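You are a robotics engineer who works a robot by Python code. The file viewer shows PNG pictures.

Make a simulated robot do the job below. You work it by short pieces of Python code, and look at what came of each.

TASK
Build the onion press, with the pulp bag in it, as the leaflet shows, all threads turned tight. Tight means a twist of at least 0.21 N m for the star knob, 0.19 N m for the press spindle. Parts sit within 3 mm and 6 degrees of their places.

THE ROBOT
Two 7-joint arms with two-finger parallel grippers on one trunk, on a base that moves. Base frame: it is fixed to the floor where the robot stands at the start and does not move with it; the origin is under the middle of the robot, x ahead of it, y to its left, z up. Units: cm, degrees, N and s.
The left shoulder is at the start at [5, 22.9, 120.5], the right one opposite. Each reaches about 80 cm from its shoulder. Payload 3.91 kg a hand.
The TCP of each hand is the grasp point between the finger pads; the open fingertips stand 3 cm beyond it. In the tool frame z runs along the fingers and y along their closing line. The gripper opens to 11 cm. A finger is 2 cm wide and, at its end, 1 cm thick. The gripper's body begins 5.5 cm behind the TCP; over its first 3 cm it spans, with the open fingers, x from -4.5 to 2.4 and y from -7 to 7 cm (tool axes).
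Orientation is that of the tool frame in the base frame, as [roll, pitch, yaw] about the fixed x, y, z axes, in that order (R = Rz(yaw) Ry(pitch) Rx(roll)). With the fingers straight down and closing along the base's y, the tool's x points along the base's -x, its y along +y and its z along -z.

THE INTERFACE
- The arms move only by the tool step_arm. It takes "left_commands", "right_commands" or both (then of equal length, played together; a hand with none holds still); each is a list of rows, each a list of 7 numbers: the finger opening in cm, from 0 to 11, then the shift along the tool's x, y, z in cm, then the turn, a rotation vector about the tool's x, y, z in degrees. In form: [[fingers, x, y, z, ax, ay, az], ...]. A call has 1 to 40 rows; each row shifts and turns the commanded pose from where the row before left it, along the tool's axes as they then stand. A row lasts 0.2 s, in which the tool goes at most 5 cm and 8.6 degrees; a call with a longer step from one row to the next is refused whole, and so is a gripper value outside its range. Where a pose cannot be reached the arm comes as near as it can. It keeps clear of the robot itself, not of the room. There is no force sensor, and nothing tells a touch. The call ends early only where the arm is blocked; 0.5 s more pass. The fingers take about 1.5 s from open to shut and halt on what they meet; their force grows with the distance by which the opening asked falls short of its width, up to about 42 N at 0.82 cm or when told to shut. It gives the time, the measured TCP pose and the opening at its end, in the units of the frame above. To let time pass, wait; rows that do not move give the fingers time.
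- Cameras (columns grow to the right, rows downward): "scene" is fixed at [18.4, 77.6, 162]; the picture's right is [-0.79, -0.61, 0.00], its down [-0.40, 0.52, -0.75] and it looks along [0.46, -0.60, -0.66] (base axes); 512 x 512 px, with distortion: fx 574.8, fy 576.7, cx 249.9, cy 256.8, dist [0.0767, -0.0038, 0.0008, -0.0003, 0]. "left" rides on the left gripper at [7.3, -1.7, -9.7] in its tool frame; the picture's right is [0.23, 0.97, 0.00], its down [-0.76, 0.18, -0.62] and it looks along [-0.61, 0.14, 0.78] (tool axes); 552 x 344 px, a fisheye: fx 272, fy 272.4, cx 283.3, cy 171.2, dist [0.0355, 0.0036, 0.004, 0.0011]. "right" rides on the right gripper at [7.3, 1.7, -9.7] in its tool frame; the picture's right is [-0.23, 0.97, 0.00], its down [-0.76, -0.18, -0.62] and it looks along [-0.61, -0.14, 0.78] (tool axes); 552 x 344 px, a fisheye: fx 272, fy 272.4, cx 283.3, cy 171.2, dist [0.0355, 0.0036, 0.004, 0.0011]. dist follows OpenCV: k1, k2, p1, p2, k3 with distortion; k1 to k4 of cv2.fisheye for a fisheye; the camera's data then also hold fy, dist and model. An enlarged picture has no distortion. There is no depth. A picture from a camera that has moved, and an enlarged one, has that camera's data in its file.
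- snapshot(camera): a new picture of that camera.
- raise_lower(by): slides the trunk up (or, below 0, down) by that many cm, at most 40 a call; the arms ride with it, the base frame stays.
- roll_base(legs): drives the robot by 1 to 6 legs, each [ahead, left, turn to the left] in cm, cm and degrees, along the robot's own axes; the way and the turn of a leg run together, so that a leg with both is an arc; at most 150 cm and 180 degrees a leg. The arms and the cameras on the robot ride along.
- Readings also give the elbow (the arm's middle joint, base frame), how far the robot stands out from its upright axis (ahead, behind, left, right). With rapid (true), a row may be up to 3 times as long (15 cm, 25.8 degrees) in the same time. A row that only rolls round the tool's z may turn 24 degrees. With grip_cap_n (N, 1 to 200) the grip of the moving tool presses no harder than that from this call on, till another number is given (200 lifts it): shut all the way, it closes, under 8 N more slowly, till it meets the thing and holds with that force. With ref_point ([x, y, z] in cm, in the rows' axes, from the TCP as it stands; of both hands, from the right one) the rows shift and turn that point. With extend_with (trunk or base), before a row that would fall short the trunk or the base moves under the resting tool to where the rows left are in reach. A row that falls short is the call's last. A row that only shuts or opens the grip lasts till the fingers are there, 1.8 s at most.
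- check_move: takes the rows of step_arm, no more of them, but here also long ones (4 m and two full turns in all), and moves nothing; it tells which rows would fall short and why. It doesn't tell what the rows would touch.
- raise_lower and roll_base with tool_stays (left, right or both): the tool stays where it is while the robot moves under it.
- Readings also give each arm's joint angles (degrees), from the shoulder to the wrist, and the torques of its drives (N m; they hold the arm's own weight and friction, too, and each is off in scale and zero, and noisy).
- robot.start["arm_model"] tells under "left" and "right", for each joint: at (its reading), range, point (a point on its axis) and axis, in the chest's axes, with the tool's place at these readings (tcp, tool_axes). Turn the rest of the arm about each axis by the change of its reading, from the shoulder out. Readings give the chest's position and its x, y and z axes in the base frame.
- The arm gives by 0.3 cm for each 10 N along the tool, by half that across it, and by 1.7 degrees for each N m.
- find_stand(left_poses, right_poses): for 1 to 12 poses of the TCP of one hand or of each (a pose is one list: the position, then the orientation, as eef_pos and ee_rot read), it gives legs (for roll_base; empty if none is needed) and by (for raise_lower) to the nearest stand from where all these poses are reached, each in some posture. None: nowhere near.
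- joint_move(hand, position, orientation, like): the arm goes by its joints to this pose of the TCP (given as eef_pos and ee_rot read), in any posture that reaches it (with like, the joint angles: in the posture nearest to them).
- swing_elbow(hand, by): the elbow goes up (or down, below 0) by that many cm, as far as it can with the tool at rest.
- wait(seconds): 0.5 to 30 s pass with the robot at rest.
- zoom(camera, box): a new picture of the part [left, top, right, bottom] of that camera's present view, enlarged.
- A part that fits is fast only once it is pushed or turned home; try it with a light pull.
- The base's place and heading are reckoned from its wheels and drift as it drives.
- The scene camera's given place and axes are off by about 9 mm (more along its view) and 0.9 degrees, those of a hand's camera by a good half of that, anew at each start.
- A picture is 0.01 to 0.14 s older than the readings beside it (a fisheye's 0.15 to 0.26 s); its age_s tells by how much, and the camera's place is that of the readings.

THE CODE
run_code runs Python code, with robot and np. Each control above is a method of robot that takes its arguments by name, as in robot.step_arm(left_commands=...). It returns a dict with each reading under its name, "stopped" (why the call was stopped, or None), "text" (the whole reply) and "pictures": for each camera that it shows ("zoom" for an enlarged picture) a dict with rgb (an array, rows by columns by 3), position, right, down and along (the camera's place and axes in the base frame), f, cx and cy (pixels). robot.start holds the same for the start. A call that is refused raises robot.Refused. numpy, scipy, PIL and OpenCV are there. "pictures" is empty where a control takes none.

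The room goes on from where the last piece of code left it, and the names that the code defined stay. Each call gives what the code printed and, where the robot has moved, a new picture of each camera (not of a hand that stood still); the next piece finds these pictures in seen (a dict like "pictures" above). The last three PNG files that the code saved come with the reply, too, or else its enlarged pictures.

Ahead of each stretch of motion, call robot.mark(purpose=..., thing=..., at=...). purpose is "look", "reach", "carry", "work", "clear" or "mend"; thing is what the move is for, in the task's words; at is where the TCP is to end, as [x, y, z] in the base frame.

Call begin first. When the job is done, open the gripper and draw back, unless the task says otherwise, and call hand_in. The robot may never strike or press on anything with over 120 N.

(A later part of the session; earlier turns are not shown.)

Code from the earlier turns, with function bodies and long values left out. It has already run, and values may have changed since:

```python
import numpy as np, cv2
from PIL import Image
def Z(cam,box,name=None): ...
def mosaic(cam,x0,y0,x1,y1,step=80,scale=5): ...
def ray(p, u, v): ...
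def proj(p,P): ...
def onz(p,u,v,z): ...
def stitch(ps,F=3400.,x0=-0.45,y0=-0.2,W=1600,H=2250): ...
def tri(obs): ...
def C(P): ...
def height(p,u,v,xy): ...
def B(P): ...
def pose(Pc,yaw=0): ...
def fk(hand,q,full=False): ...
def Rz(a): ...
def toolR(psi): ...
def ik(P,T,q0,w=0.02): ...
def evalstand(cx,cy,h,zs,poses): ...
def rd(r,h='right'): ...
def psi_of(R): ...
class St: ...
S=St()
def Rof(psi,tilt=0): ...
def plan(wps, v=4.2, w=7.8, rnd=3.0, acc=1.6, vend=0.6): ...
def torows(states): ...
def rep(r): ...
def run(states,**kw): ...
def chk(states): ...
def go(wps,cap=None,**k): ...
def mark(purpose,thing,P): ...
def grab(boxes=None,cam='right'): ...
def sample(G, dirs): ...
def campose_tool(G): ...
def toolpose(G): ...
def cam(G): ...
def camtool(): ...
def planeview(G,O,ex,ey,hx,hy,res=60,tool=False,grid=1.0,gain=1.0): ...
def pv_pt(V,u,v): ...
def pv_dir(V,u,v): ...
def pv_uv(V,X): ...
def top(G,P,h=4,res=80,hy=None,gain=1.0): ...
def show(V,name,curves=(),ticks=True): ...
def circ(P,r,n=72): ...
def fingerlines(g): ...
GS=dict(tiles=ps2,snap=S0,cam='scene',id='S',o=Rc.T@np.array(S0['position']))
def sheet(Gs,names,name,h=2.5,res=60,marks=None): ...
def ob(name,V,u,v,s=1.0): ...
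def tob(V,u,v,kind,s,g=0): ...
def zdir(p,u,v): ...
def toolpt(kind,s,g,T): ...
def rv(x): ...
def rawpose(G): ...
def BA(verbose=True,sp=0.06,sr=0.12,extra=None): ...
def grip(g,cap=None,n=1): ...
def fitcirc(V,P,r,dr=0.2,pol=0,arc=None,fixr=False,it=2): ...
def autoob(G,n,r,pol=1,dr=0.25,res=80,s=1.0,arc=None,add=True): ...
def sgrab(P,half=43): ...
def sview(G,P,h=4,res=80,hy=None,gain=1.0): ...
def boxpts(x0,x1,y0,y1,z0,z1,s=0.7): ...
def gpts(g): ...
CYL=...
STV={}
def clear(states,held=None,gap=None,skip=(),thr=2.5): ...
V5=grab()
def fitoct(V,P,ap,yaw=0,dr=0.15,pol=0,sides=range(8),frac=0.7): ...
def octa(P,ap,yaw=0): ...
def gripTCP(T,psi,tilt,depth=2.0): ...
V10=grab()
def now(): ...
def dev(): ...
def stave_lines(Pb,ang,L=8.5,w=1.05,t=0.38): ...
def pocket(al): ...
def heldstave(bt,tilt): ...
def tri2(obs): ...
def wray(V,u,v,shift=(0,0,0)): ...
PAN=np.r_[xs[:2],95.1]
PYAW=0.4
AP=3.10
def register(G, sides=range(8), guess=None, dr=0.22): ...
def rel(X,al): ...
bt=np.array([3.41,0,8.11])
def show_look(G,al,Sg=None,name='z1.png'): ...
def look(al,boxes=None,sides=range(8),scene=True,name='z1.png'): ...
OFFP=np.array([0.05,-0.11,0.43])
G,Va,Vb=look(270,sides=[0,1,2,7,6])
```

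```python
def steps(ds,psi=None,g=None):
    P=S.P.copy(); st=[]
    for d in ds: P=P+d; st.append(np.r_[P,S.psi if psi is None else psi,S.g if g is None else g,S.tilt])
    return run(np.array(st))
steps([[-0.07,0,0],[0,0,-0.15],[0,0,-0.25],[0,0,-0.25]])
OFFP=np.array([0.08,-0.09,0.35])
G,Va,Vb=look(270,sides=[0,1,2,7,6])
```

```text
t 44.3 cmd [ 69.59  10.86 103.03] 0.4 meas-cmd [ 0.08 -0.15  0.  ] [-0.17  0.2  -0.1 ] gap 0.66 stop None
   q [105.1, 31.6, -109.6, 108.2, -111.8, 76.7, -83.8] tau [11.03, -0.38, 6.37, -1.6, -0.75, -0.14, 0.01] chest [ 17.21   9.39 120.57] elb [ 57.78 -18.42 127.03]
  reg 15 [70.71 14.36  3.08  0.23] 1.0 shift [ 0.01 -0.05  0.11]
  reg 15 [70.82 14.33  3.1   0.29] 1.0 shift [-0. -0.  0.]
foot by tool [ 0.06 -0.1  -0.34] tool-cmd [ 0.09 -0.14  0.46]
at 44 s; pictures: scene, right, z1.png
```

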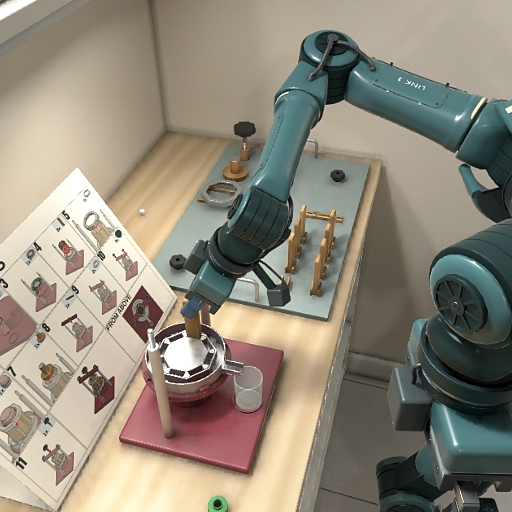

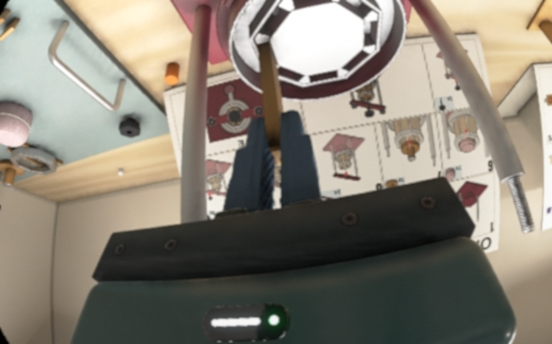

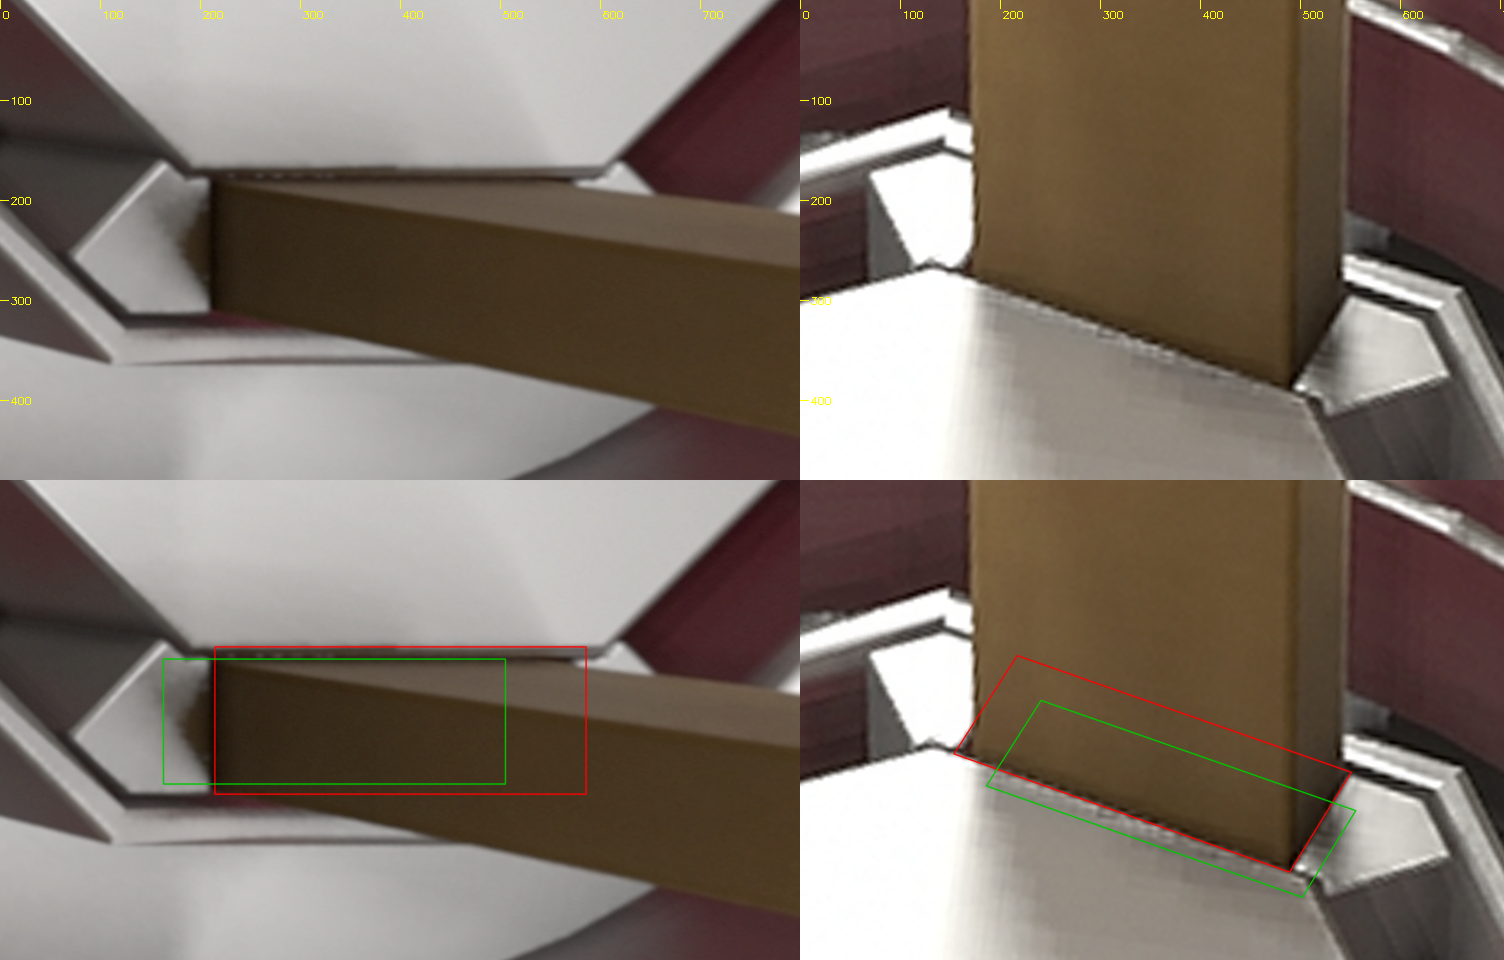

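```python
steps([[0.02,0,-0.35],[0,0,-0.4],[0,0,-0.25]])
Sg=sgrab(pocket(270)+[0,0,7]); show(sview(Sg,pocket(270)+[0,0,6],5,60,hy=7),'z1.png')
mark('clear','stave',S.P+[-2,0,4])
grip(1.9)
Sg=sgrab(pocket(270)+[0,0,5]); show(sview(Sg,pocket(270)+[0,0,4],4,70,hy=6),'z2.png',stave_lines(pocket(270)-[0,0,1.5],270+PYAW,L=8.2,w=1.1,t=0.4))
```

```text
t 45.1 cmd [ 69.61  10.86 102.03] 0.4 meas-cmd [ 0.04 -0.12  0.52] [-0.26 -0.   -0.25] gap 0.66 stop None
   q [104.4, 31.2, -110.0, 108.2, -112.9, 76.5, -83.0] tau [8.39, -1.22, 4.92, -1.16, -0.22, -0.63, 0.12] chest [ 17.15   9.35 120.58] elb [ 57.98 -17.96 126.86]
t 45.7 cmd [ 69.61  10.86 102.03] 0.4 meas-cmd [ 0.05 -0.05  0.22] [0.09 0.   0.25] gap 1.88 stop None
   q [104.0, 31.4, -110.1, 108.5, -113.4, 75.8, -83.0] tau [11.0, 0.21, 6.64, -1.86, -0.64, -0.16, -0.11] chest [ 17.2    9.4  120.56] elb [ 57.81 -18.23 126.32]
at 46 s; pictures: scene, right, z1.png, z2.png
```

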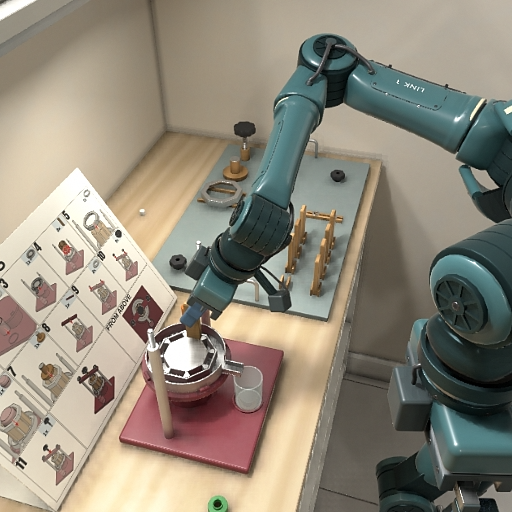

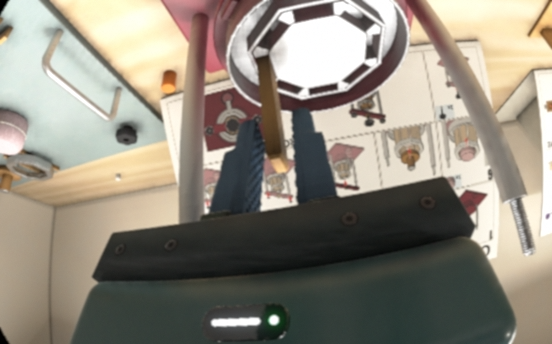

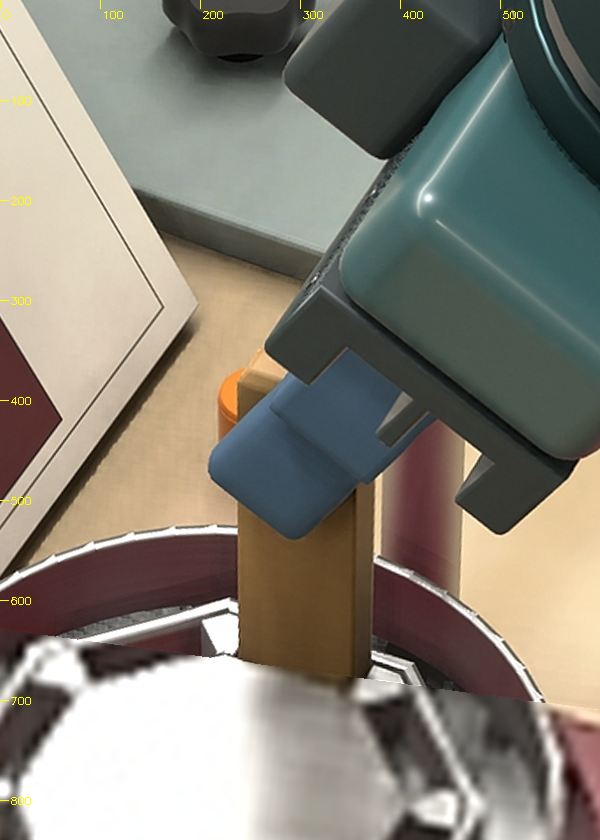

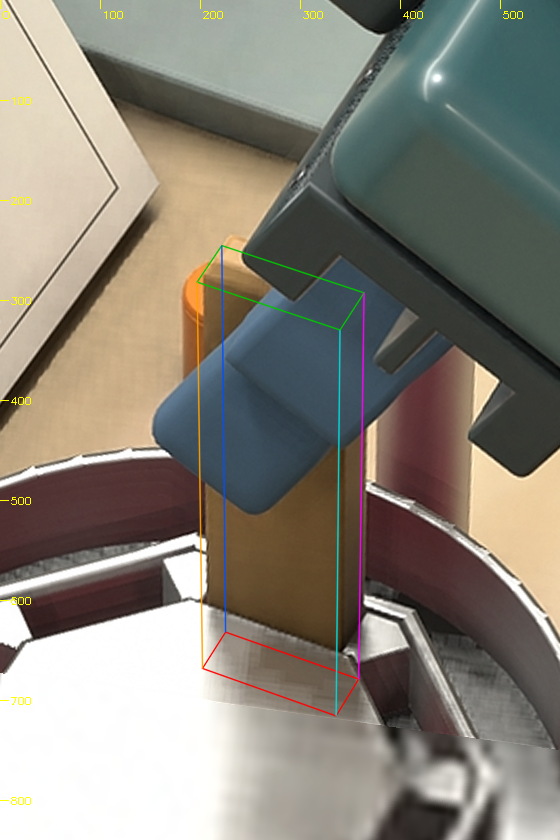

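```python
def setstave(al): CYL['p%d'%al]=(*pocket(al)[:2],1.0,102.3)
Pk=gripTCP(STV['a1'],-90.9,-30)-np.array([0.0,-0.05,0.12])
mark('reach','stave',Pk)
st=plan([(S.P+[-2.2,0,4],PYAW,1.9,-30),([59,8,107],-25,2.6,-30),([56,-5,104],-75,2.6,-30),(Pk+[0,0.3,4.5],-90.9,2.6,-30),(Pk,-90.9,2.6,-30)],rnd=[2,5,5,2],vend=0.5); print(len(st))
clear(st); r=chk(st)
if 'every row' in r['text']:
    run(st); print(dev()); grip(0,20); print(dev())
    Sg=sgrab(pocket(270)+[0,0,4]); show(sview(Sg,pocket(270)+[0,0,3.5],3,100,hy=4.5),'z2.png',stave_lines(pocket(270)-[0,0,1.3],270+PYAW,L=8.35,w=1.1,t=0.4))
    Gp=grab([[230,0,330,100],[230,80,330,180]])
    show(planeview(Gp,STV['a1']+[0,1.1,-4],[1,0,0],[0,0,-1],3,6,80),'z1.png',stave_lines(STV['a1']-[0,0,8.35],-0.9,L=8.35,w=1.1,t=0.4))
```

```text
17
clear {'postR': (1.85, 0.0), 'studR': (1.41, 0.0), 'sta1': (0.06, 17.0)}
17 rows: every row is in reach
t 49.5 cmd [ 55.91 -11.6   95.13] -90.9 meas-cmd [ 0.04 -0.24  0.16] [-0.   0.   0.1] gap 2.57 stop None
   q [103.3, 54.9, -124.1, 127.2, -99.0, 97.0, -1.7] tau [8.22, -1.07, 4.94, -0.45, -0.27, 0.31, 0.0] chest [ 17.23   9.41 120.45] elb [ 52.66 -29.8  123.92]
(array([ 0.19, -0.41,  0.22]), array([0.03, 0.13, 0.09]))
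t 51.1 cmd [ 55.91 -11.6   95.13] -90.9 meas-cmd [ 0.05 -0.21  0.17] [0.11 0.52 0.1 ] gap 0.68 stop None
   q [103.3, 54.9, -124.0, 127.0, -98.6, 97.0, -2.0] tau [8.33, -1.44, 6.12, -0.82, -0.75, 0.27, 0.04] chest [ 17.19   9.39 120.45] elb [ 53.06 -29.82 123.91]
(array([ 0.09, -0.39,  0.22]), array([ 0.03,  0.52, -0.08]))
at 51 s; pictures: scene, right, z2.png, z1.png
```

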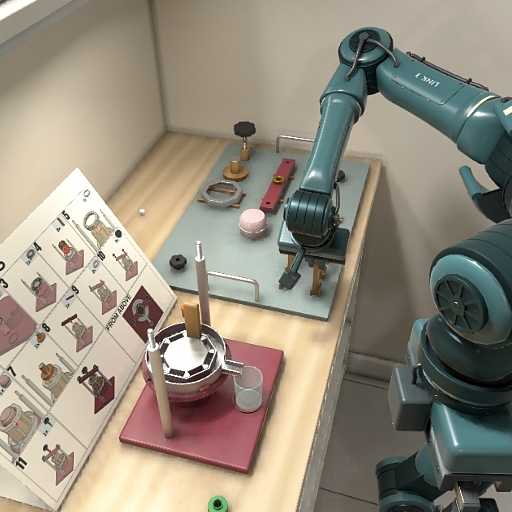

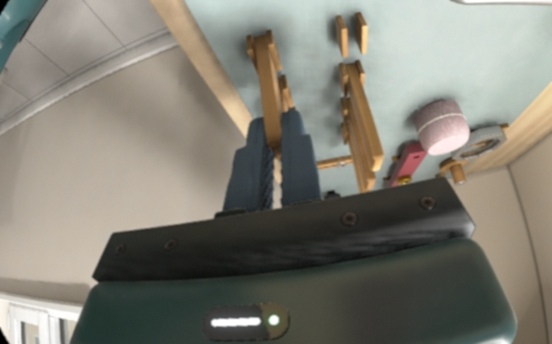

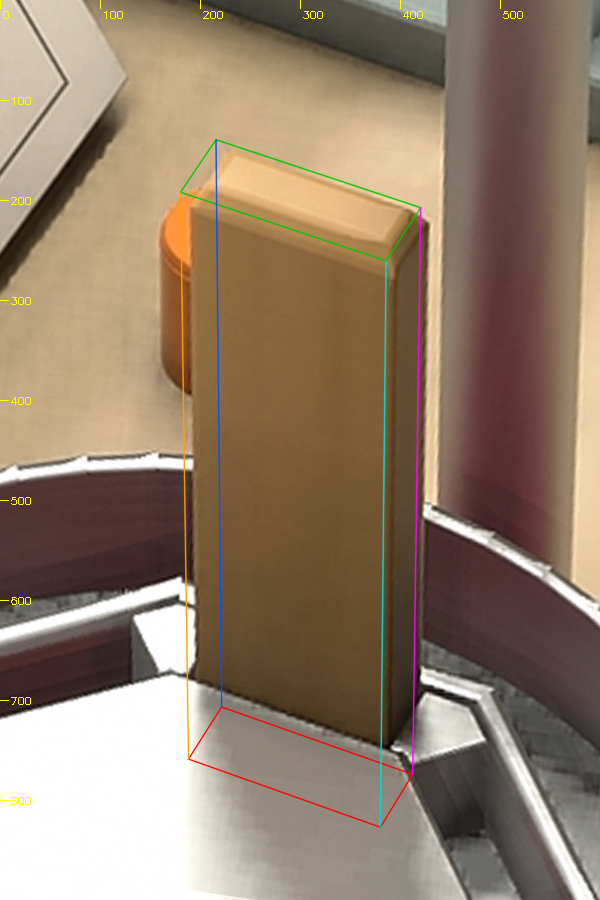

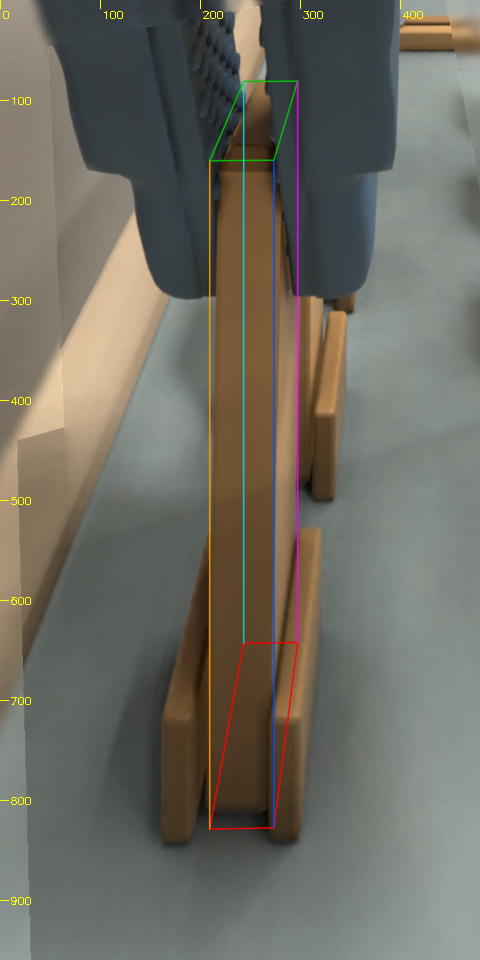

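```python
P=STV['a2']
Vq=planeview(GS,STV['a1']+[0,1.1,-4.2],[-1,0,0],[0,0,-1],1.5,5,100); a=show(Vq,None)
Vq2=planeview(Sg,pocket(270)+[0,0.4,3.5],[-1,0,0],[0,0,-1],2,5,100); b=show(Vq2,None)
Vq3=planeview(V5,STV['b1']+[0,1.1,-4.2],[-1,0,0],[0,0,-1],1.5,5,100); c=show(Vq3,None)
Vq4=planeview(V10,STV['b1']+[0,1.1,-4.2],[-1,0,0],[0,0,-1],1.5,5,100); d=show(Vq4,None)
Image.fromarray(np.hstack([a,b,c,d])).save('z1.png')
```

```text
at 51 s; pictures: z1.png
```

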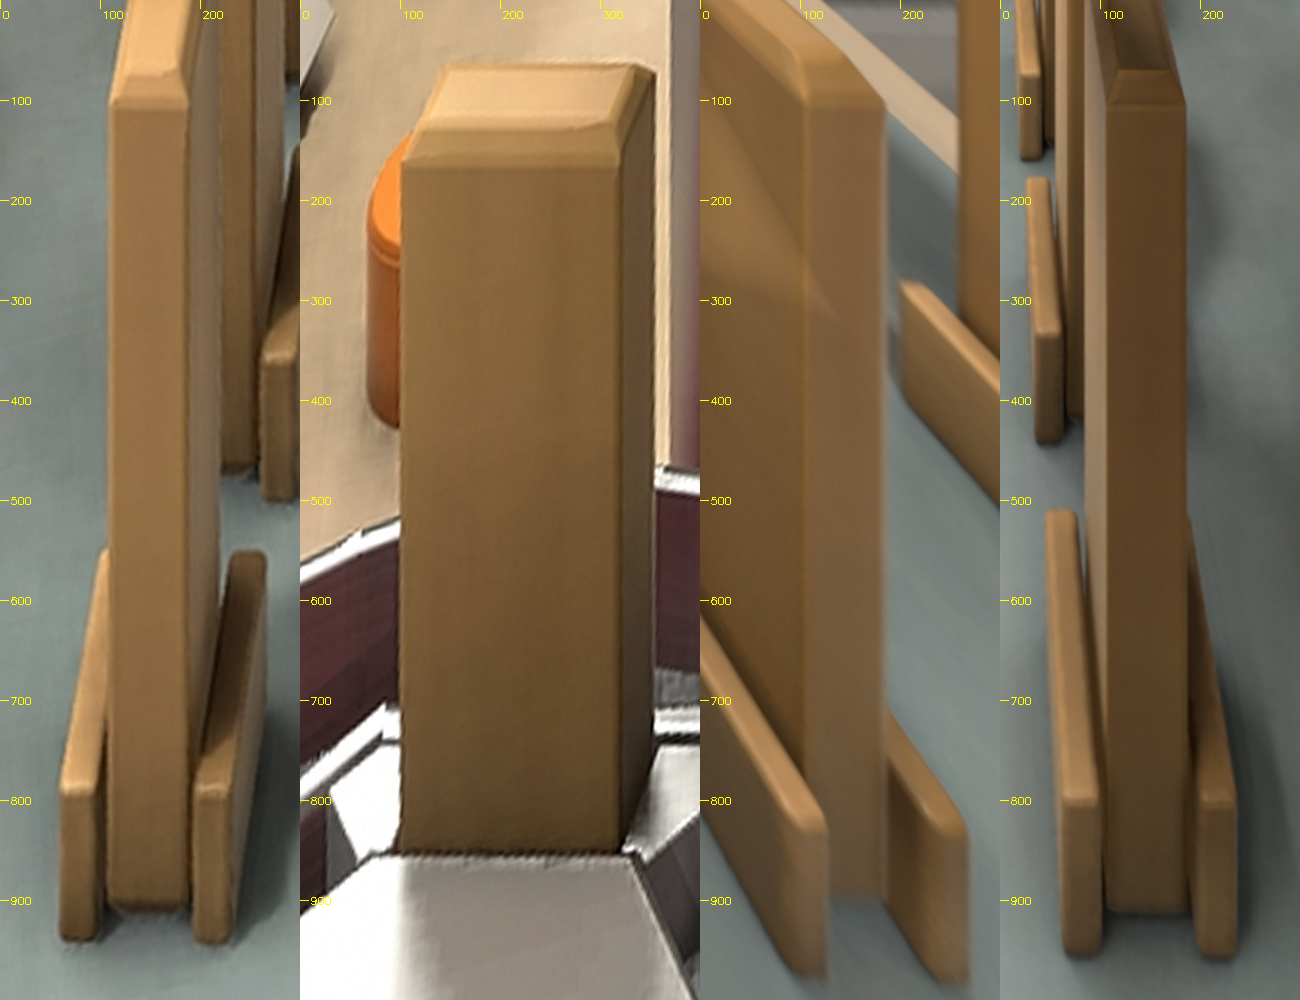

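```python
setstave(270); CYL.pop('sta1')
R=Rof(S.psi,S.tilt); bt=R.T@(STV['a1']-[0,0,8.4]-(S.P+[0.08,-0.28,0.15])); bt[1]=0; print(bt)
OFFP=np.array([0.08,-0.1,0.38])
Ph=pocket(90)+[0,0,0.55]-Rof(PYAW,-30)@bt-OFFP; print(Ph)
st=plan([(S.P+[0,0,7],-90.9,0,-30),([57,-2,108],-55,0,-30),([60,17.5,108],-3,0,-30),(Ph+[0,0,2.6],PYAW,0,-30),(Ph,PYAW,0,-30)],rnd=[3,7,5,1.5],acc=1.3,vend=0.35); print(len(st))
clear(st,heldstave(bt,-30),gap=0.8); r=chk(st)
if 'every row' in r['text']:
    mark('carry','stave',Ph-[0,0,1.9]); run(st)
    G,Va,Vb=look(90,boxes=[[235,0,327,92],[130,0,245,115]],sides=[0,1,7,6,2])
```

```text
[3.72 0.   8.28]
[ 69.8   17.98 104.3 ]
19
clear {'postL': (2.36, 19.0), 'studL': (1.37, 19.0), 'disc': (-0.58, 19.0), 'sta2': (2.36, 1.0)}
19 rows: every row is in reach
t 55.2 cmd [ 69.8   17.98 104.3 ] 0.4 meas-cmd [-0.13  0.12  0.05] [-0.09  0.3  -0.05] gap 0.69 stop None
   q [105.6, 18.2, -108.3, 96.8, -107.0, 77.3, -83.0] tau [12.02, 0.73, 6.34, -1.77, -0.77, -0.1, 0.01] chest [ 17.21   9.44 120.47] elb [ 58.14 -11.02 128.07]
  reg 17 [70.84 14.21  3.07 -0.  ] 0.89 shift [-0.17  0.19  0.17]
  reg 17 [70.82 14.33  3.1   0.02] 0.93 shift [ 0.   -0.   -0.01]
foot by tool [0.16 0.19 0.71] tool-cmd [-0.08  0.09  0.55]
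at 55 s; pictures: scene, right, z1.png
```

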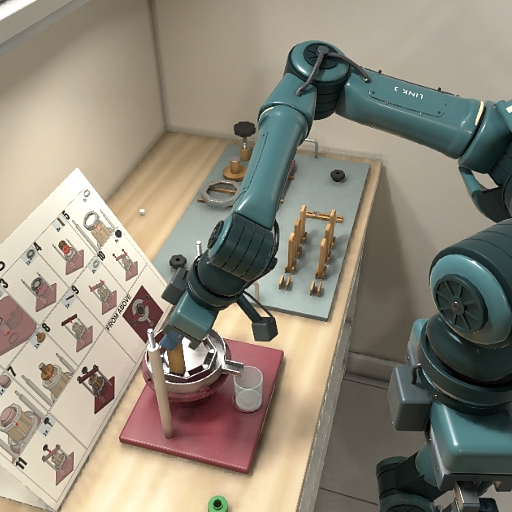

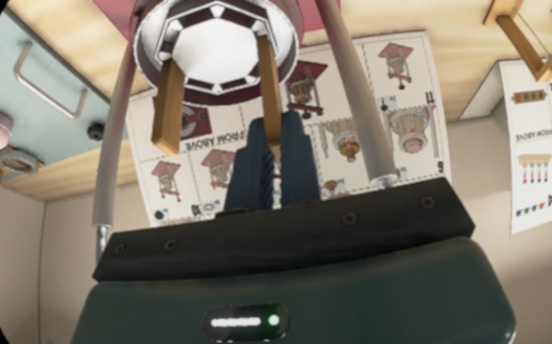

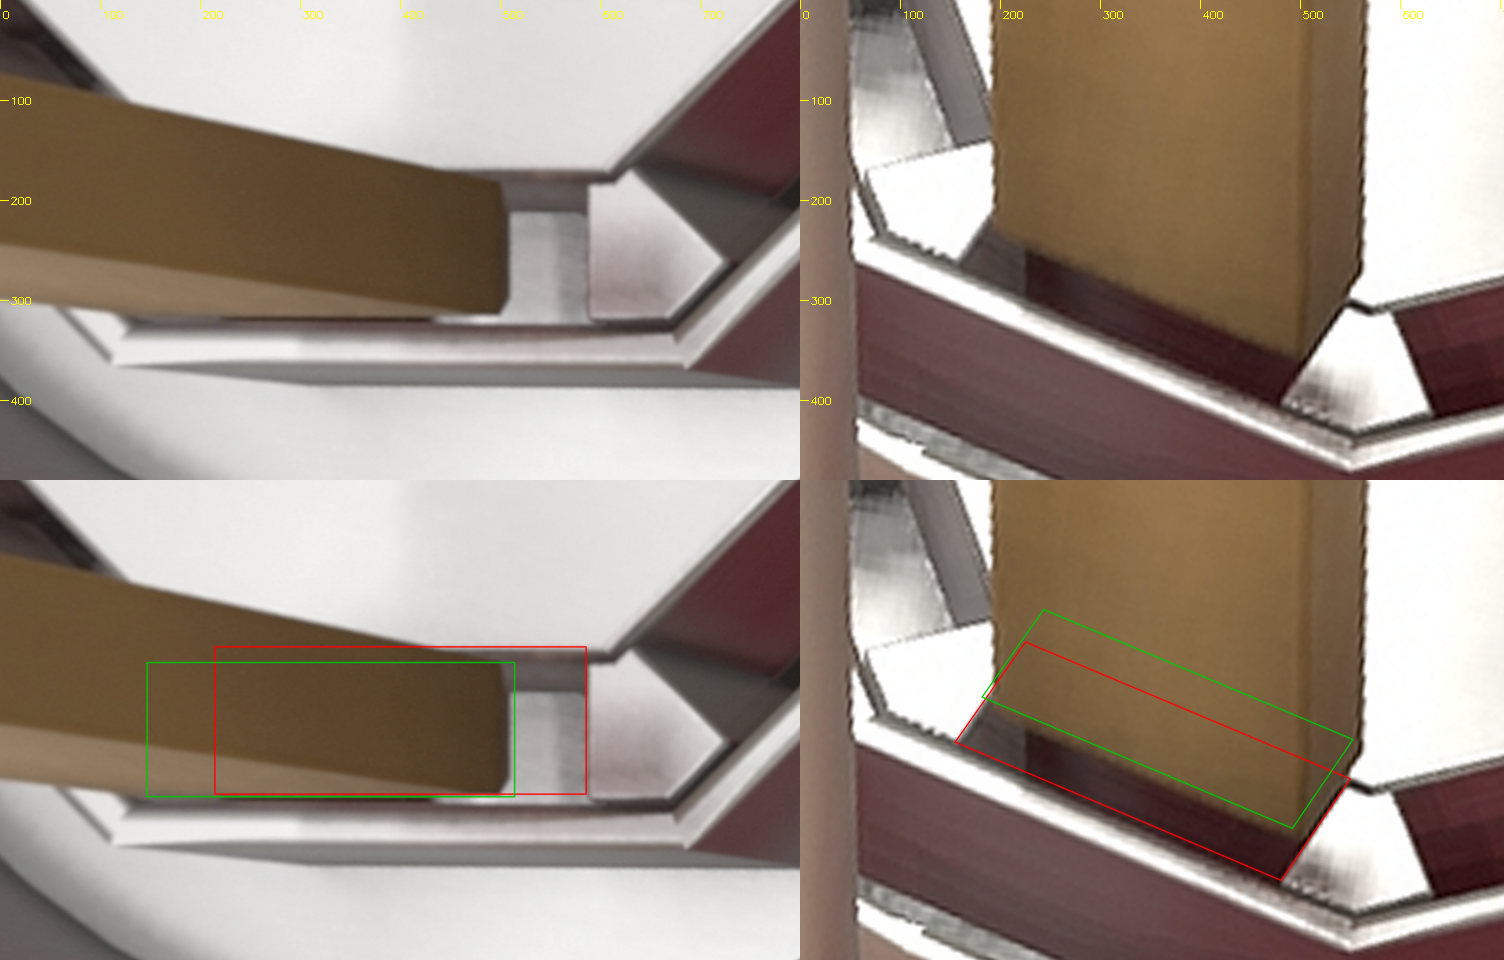

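```python
RP=3.60
steps([[0.17,-0.06,-0.1],[0.02,0,-0.2],[0,0,-0.25],[0,0,-0.25],[0,0,-0.2]])
OFFP=np.array([-0.05,0.07,0.5])
G,Va,Vb=look(90,boxes=[[235,0,327,92],[130,0,245,115]],sides=[0,1,7,6,2])
```

```text
t 56.6 cmd [ 69.99  17.92 103.3 ] 0.4 meas-cmd [-0.12  0.11  0.15] [ 0.09  0.2  -0.05] gap 0.69 stop None
   q [104.7, 18.5, -109.0, 96.7, -108.2, 76.4, -82.7] tau [11.48, 1.14, 5.55, -1.76, -0.72, 0.2, -0.03] chest [ 17.19   9.46 120.47] elb [ 58.7  -11.14 127.56]
  reg 18 [70.92 14.43  3.12  0.28] 0.8 shift [-0.01 -0.14 -0.1 ]
  reg 18 [70.83 14.33  3.1   0.25] 0.91 shift [-0.02  0.01  0.02]
foot by tool [-0.06 -0.02 -0.41] tool-cmd [-0.08 -0.06  0.42]
at 57 s; pictures: scene, right, z1.png
```

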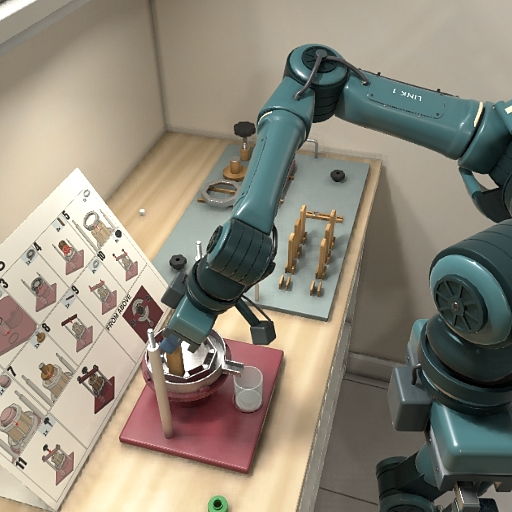

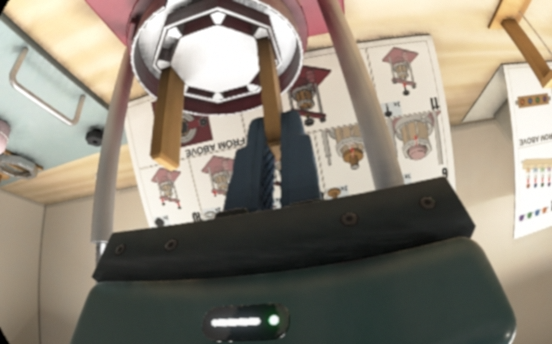

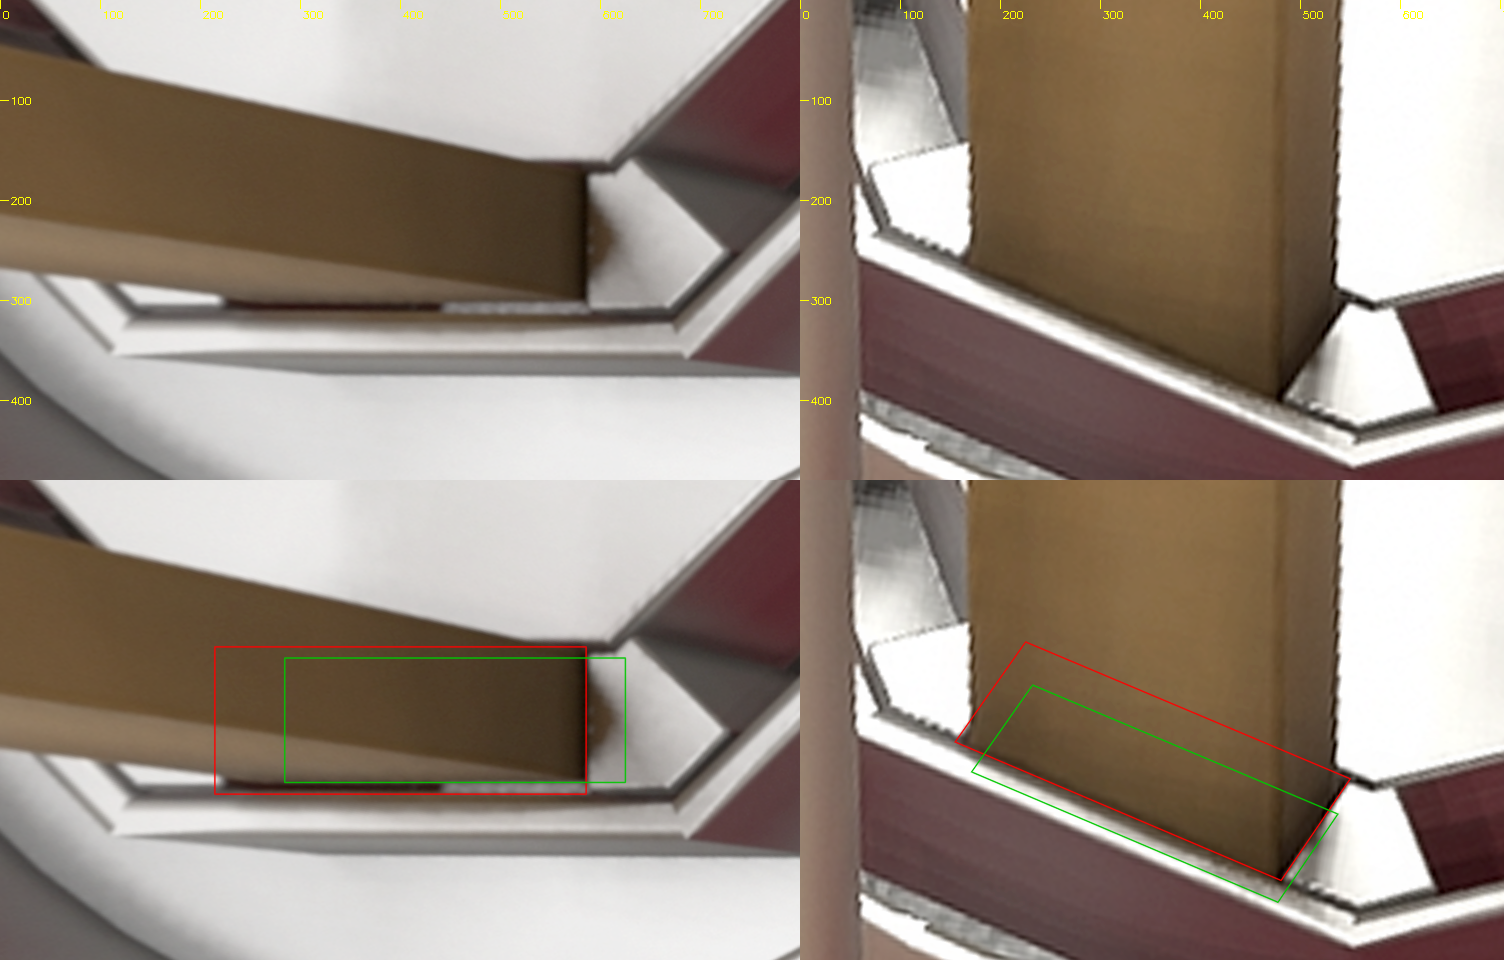

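```python
steps([[0,0.02,-0.35],[0,0,-0.35],[0,0,-0.17]])
mark('clear','stave',S.P+[-2,0,4]); grip(1.9)
def fetch(name,exit_wps,rnds):
    Pk=gripTCP(STV[name],-90.9,0)-np.array([0.05,-0.12,0.15]); mark('reach','stave',Pk)
    st=plan(exit_wps+[(Pk+[0,0.3,5],-90.9,2.6,0),(Pk,-90.9,2.6,0)],rnd=rnds+[2],vend=0.5); print(len(st))
    clear(st,skip=['st'+name]); r=chk(st); assert 'every row' in r['text']
    run(st); assert not S.r['stopped']; grip(0,20); CYL.pop('st'+name)
    d1=dev()[0]; d2=rd(S.r)[0]-S.P; d=(d1+d2)/2*0.7+0.3*np.array([0.05,-0.12,0.15])
    b=Rof(S.psi,0).T@(STV[name]-[0,0,8.45]-(S.P+d)); print('dev',d1,d2,'bt',b); b[1]=0; return b
def carry(al,psi,mid,rnds,h=0.6,dry=False):
    psi=psi+PYAW; Ph=pocket(al)+[0,0,h]-Rof(psi,0)@bt-OFFP
    st=plan([(S.P+[0,0,7],-90.9,0,0)]+mid+[(np.r_[Ph[:2],113.3],psi,0,0),(Ph,psi,0,0)],rnd=[3]+rnds+[2],acc=1.3,vend=0.35); print(len(st),Ph)
    clear(st,heldstave(bt,0),gap=0.8,skip=['disc']); r=chk(st); assert 'every row' in r['text']
    if dry: return st
    mark('carry','stave',Ph-[0,0,1.9]); run(st)
bt=fetch('b2',[(S.P+[-2.2,0,4],PYAW,1.9,-30),([60,13,108],-20,2.6,-22),([59.5,-8,105],-75,2.6,-5)],[2,5,6])
setstave(90); OFFP=np.array([0.08,-0.08,0.35])
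st=carry(315,-135,[([62,0,112],-108,0,0),([66,11.5,114],-126,0,0)],[7,4],dry=True)
```

```text
t 57.3 cmd [ 69.99  17.94 102.43] 0.4 meas-cmd [-0.11 -0.14  0.26] [ 0.09  0.2  -0.05] gap 0.69 stop None
   q [103.9, 18.4, -109.5, 96.7, -109.1, 75.8, -82.1] tau [10.16, 1.04, 4.69, -1.83, -0.5, 0.02, -0.02] chest [ 17.17   9.45 120.48] elb [ 58.43 -10.96 127.02]
t 57.9 cmd [ 69.99  17.94 102.43] 0.4 meas-cmd [-0.12 -0.08 -0.08] [ 0.09  0.2  -0.05] gap 1.86 stop None
   q [103.7, 18.4, -109.6, 96.8, -109.4, 75.7, -81.9] tau [12.19, 0.14, 6.48, -2.24, -0.61, -0.01, -0.02] chest [ 17.19   9.44 120.47] elb [ 58.2  -11.27 127.07]
18
clear {'postL': (1.85, 1.0), 'studL': (0.98, 0.0), 'sta2': (2.14, 18.0)}
18 rows: every row is in reach
t 62.0 cmd [ 61.76 -17.46  95.5 ] -90.9 meas-cmd [ 0.05 -0.05  0.18] [ 0.1 -0.2 -0. ] gap 2.58 stop None
   q [99.9, 82.7, -112.1, 118.4, -94.8, 78.5, -37.7] tau [5.71, -1.79, 6.0, -0.35, -0.31, -0.23, 0.06] chest [ 17.19   9.44 120.45] elb [ 42.02 -38.98 120.55]
t 63.6 cmd [ 61.76 -17.46  95.5 ] -90.9 meas-cmd [ 0.04 -0.03  0.15] [ 0.1 -0.2 -0. ] gap 0.71 stop None
   q [99.8, 82.7, -112.1, 118.4, -94.8, 78.5, -37.7] tau [6.05, -1.09, 6.2, -0.33, -0.18, -0.16, 0.0] chest [ 17.19   9.44 120.45] elb [ 42.02 -38.98 120.55]
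dev [ 0.04 -0.03  0.13] [ 0.04 -0.03  0.15] bt [-0.06  0.01  9.44]
17 [ 73.35  11.93 104.79]
clear {'studR': (2.36, 17.0), 'stb3': (2.47, 2.0), 'p270': (0.61, 13.0)}
17 rows: every row is in reach
at 64 s; pictures: scene, right
```

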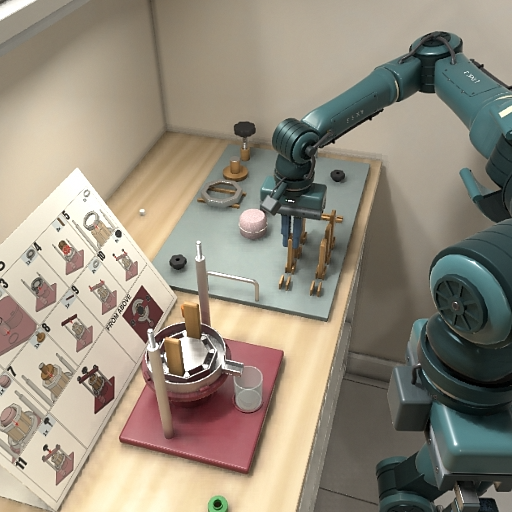

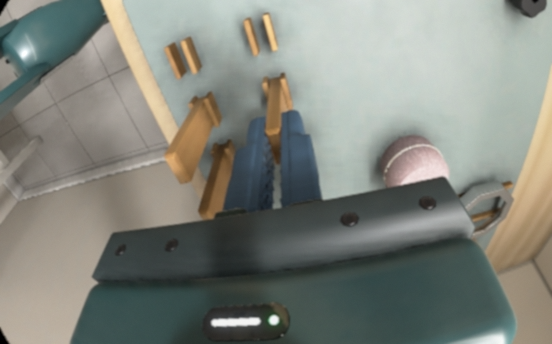

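```python
def carry(al,psi,mid,rnds,h=0.6,dry=False):
    psi=psi+PYAW; Ph=pocket(al)+[0,0,h]-Rof(psi,0)@bt-OFFP
    st=plan([(S.P+[0,0,7],-90.9,0,0)]+mid+[(np.r_[Ph[:2],114.6],psi,0,0),(Ph,psi,0,0)],rnd=[3]+rnds+[2],acc=1.3,vend=0.35,v=4.2); print(len(st),Ph); print(st[-7:,:4])
    clear(st,heldstave(bt,0),gap=0.8,skip=['disc']); r=chk(st); assert 'every row' in r['text']
    if dry: return st
    mark('carry','stave',Ph-[0,0,1.9]); run(st)
carry(315,-135,[([62,0,112],-108,0,0),([66,11.5,114.6],-126,0,0)],[7,4])
G,Va,Vb=look(315,boxes=[[230,25,322,117],[140,10,250,120]],sides=[1,2,3,4,5,0])
show(top(G,PAN,5,70),'z2.png',[octa(PAN,AP,PYAW)])
```

```text
17 [ 73.35  11.93 104.79]
[[  67.34   11.11  114.49 -127.02]
 [  71.31   11.81  114.6  -132.22]
 [  73.35   11.93  111.82 -134.6 ]
 [  73.35   11.93  108.64 -134.6 ]
 [  73.35   11.93  106.42 -134.6 ]
 [  73.35   11.93  105.13 -134.6 ]
 [  73.35   11.93  104.79 -134.6 ]]
clear {'studR': (2.36, 17.0), 'stb3': (2.47, 2.0), 'p270': (0.63, 17.0)}
17 rows: every row is in reach
t 67.3 cmd [ 73.35  11.93 104.79] -134.6 meas-cmd [ 0.02 -0.32  0.03] [-0.    0.14  0.3 ] gap 0.71 stop None
   q [103.8, 24.1, -106.5, 74.6, -74.8, 83.3, 17.7] tau [13.26, -0.21, 6.27, -2.48, -0.33, -0.21, 0.01] chest [ 17.24   9.32 120.41] elb [ 58.52 -14.28 126.56]
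  reg 19 [70.76 14.46  3.1   0.43] 0.39 shift [ 0.08 -0.12  0.03]
  reg 19 [70.83 14.33  3.09  0.21] 0.79 shift [0.02 0.   0.05]
foot by tool [ 0.13 -0.03  0.67] tool-cmd [ 0.17 -0.2   0.42]
at 67 s; pictures: scene, right, z1.png, z2.png
```

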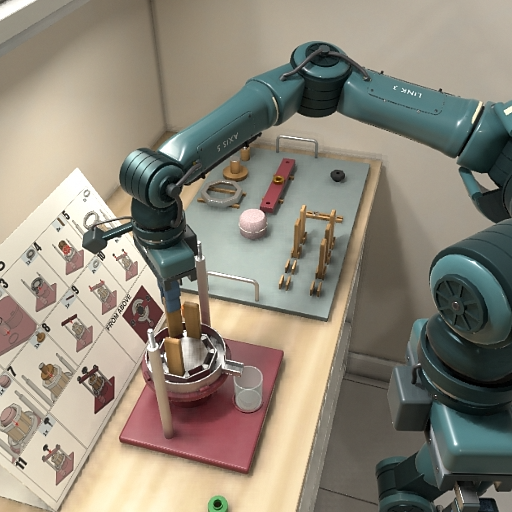

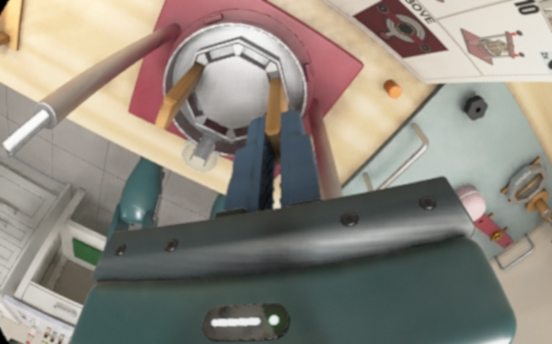

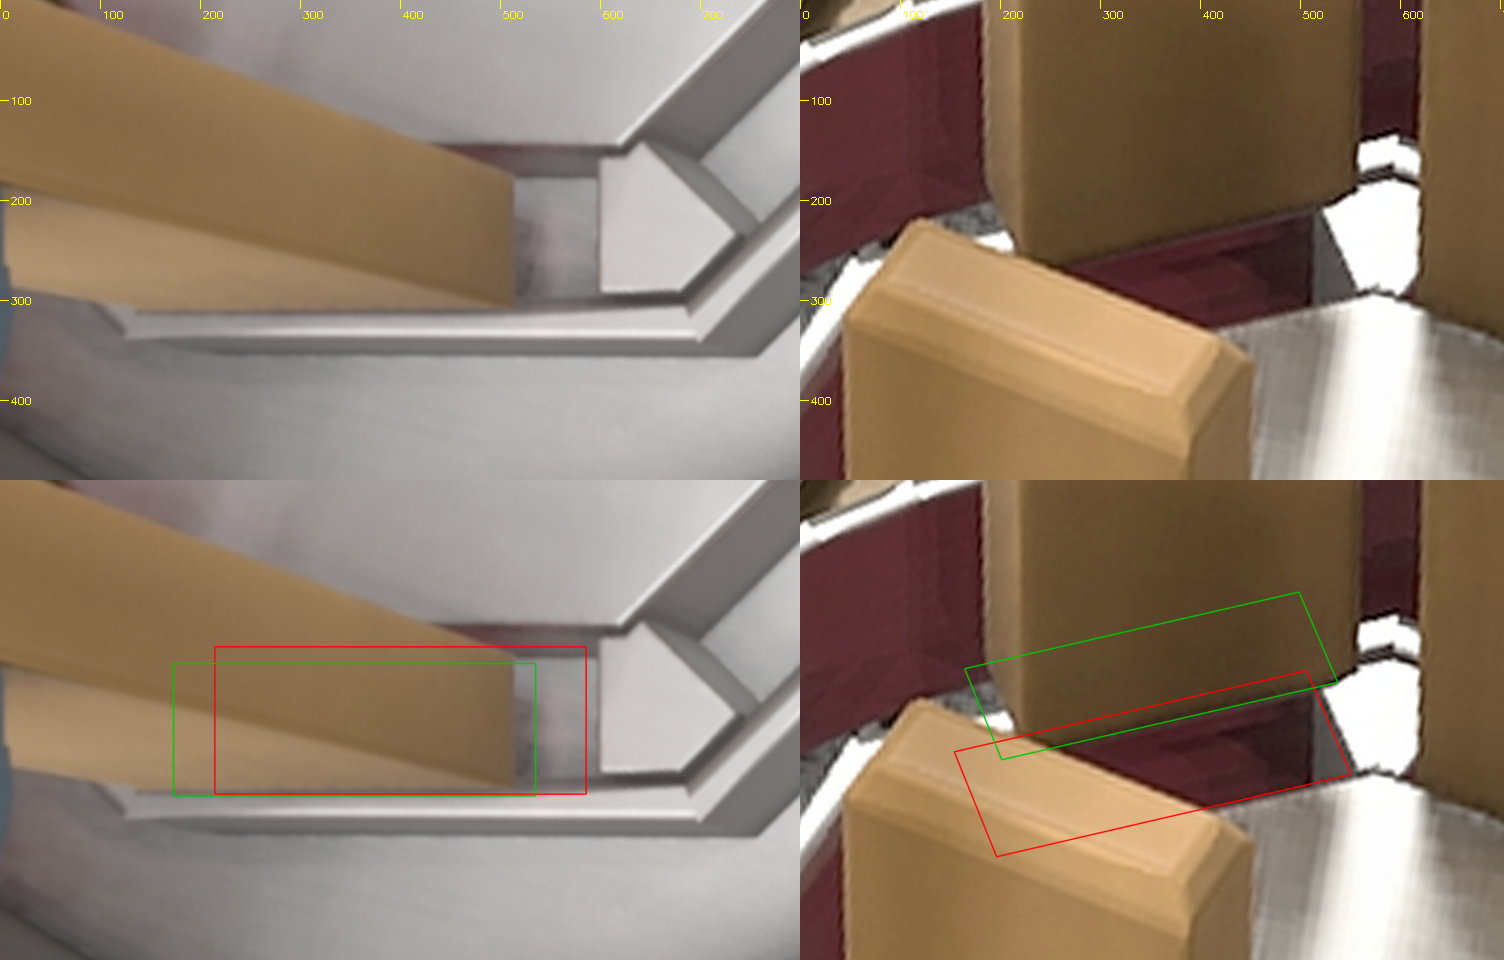

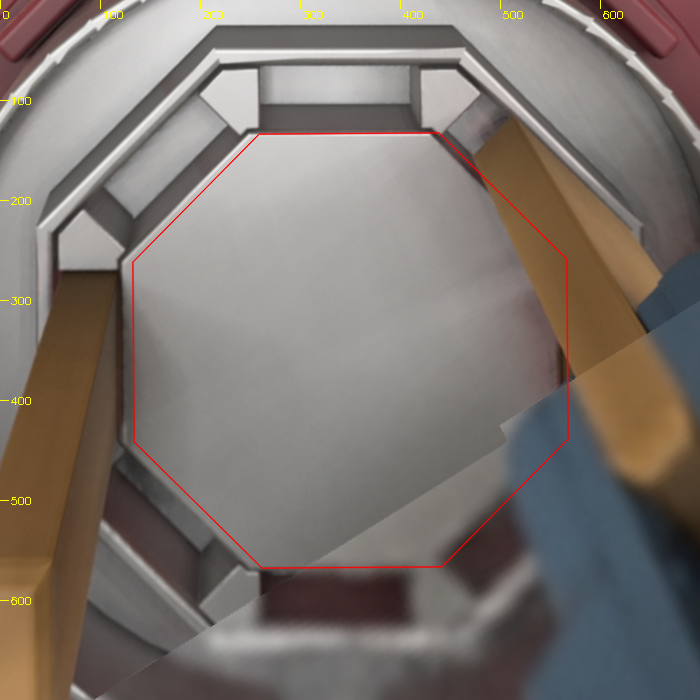

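```python
def feed(al,r,t,h,depth=0.45):
    a=np.radians(al+PYAW); n=np.array([np.cos(a),np.sin(a),0]); tg=np.array([-n[1],n[0],0]); d=-r*n-t*tg; print('corr',d)
    rest=h+depth-0.3
    steps([d*0.85+[0,0,-0.1],d*0.15+[0,0,-0.2]]+[[0,0,-rest/3]]*3)
def look(al,boxes=None,scene=True,name='z1.png',both=False):
    G=grab(boxes or [[232,25,324,117]]); d=rd(S.r)[0]-S.P; e=rawpose(G)[0]-S.P; G['TP'],G['TR']=S.P+(d+e)/2+[0.03,0,0.25],rawpose(G)[1]
    Sg=sgrab(pocket(al)+[0,0,2]) if scene else None; G['Sg']=Sg
    P,R=toolpose(G); Pb=P+R@bt; print('foot by tool',rel(Pb,al),'tool-cmd',P-G['P'],'cam',rel(cam(G)[0],al))
    a=np.radians(al+PYAW); n=np.array([np.cos(a),np.sin(a),0]); t=np.array([-n[1],n[0],0])
    cv=[stave_lines(pocket(al),al+PYAW,w=1.16,t=0.46)[0]]
    Va=planeview(G,pocket(al),t,n,2.5,1.5,160,gain=1.3); ims=[show(Va,None)]; Vb=None
    if Sg: Vb=sview(Sg,pocket(al)+[0,0,0.4],2.2,160,hy=1.5,gain=1.2); ims.append(show(Vb,None,cv)); print('scene ex.n,ex.t',Vb['ex']@n,Vb['ex']@t)
    Image.fromarray(np.hstack(ims)).save(name); return G,Va,Vb
feed(315,0.16,-0.19,0.65)
G,Va,Vb=look(315)
```

```text
corr [0.02 0.25 0.  ]
t 68.5 cmd [ 73.37  12.18 103.69] -134.6 meas-cmd [-0.05 -0.15  0.59] [ 0.07 -0.21  0.1 ] gap 0.71 stop None
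   q [103.3, 23.3, -106.5, 74.0, -75.2, 82.8, 18.0] tau [8.66, -1.13, 3.46, -1.62, -0.25, -0.78, 0.04] chest [ 17.01   9.34 120.47] elb [ 58.39 -14.18 126.87]
foot by tool [-0.11  0.1   0.03] tool-cmd [ 0.04 -0.19  0.88] cam [ 1.96  7.73 20.26]
scene ex.n,ex.t -0.2963016408316674 -0.955094412945894
at 69 s; pictures: scene, right, z1.png
```

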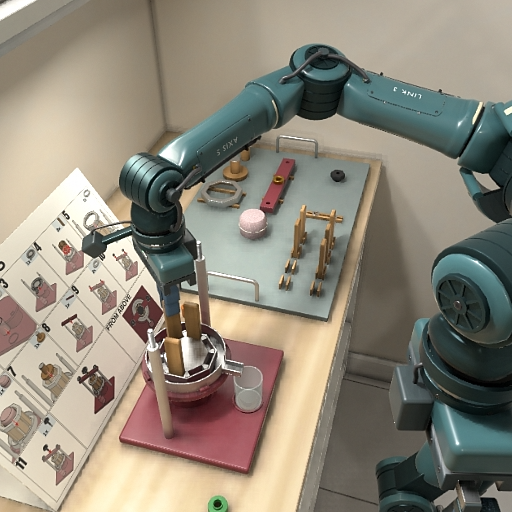

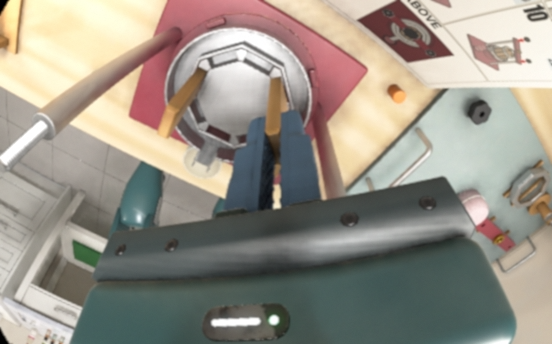

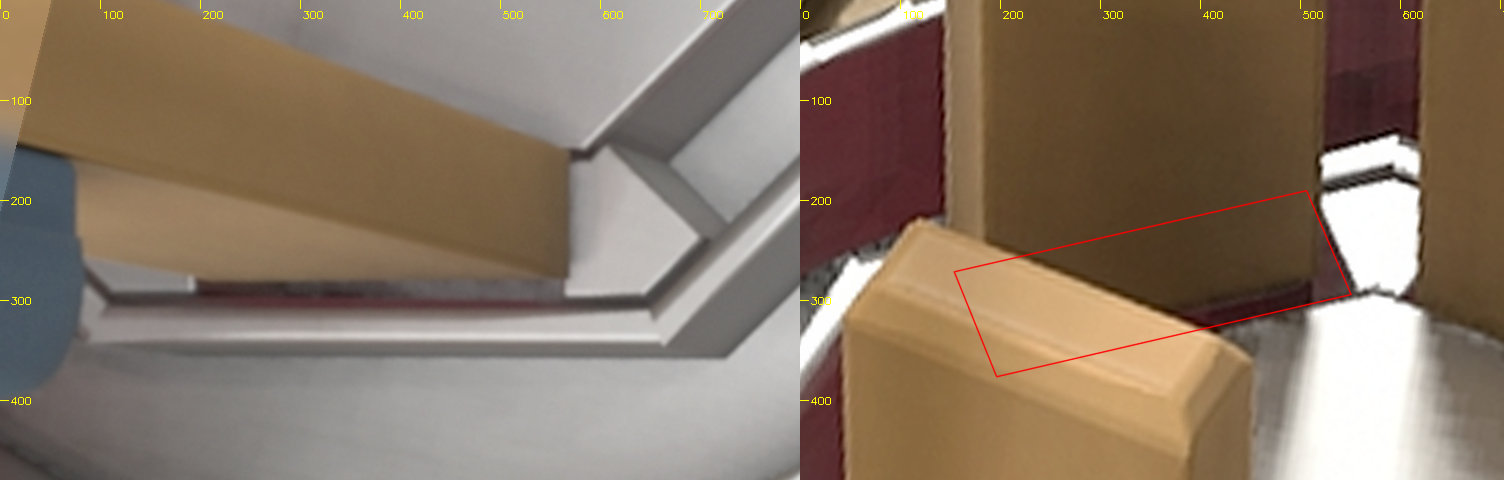

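```python
def nt(al):
    a=np.radians(al+PYAW); n=np.array([np.cos(a),np.sin(a),0]); return n,np.array([-n[1],n[0],0])
n,tg=nt(315); d=0.08*n-0.15*tg
steps([[0,0,0.4],d,d*0.1,[0,0,-0.2],[0,0,-0.2]])
G,Va,Vb=look(315)
```

```text
t 69.7 cmd [ 73.31  12.   103.69] -134.6 meas-cmd [-0.   -0.01  0.58] [ 0.43 -0.28  0.2 ] gap 0.71 stop None
   q [103.2, 23.6, -106.4, 74.4, -75.3, 82.6, 17.9] tau [8.68, -0.88, 3.28, -1.66, -0.32, -0.5, 0.03] chest [ 17.01   9.35 120.46] elb [ 58.04 -14.07 126.54]
foot by tool [-0.06  0.13  0.09] tool-cmd [ 0.12 -0.05  0.94] cam [ 1.98  7.69 20.35]
scene ex.n,ex.t -0.2963016408316674 -0.955094412945894
at 70 s; pictures: scene, z1.png
```

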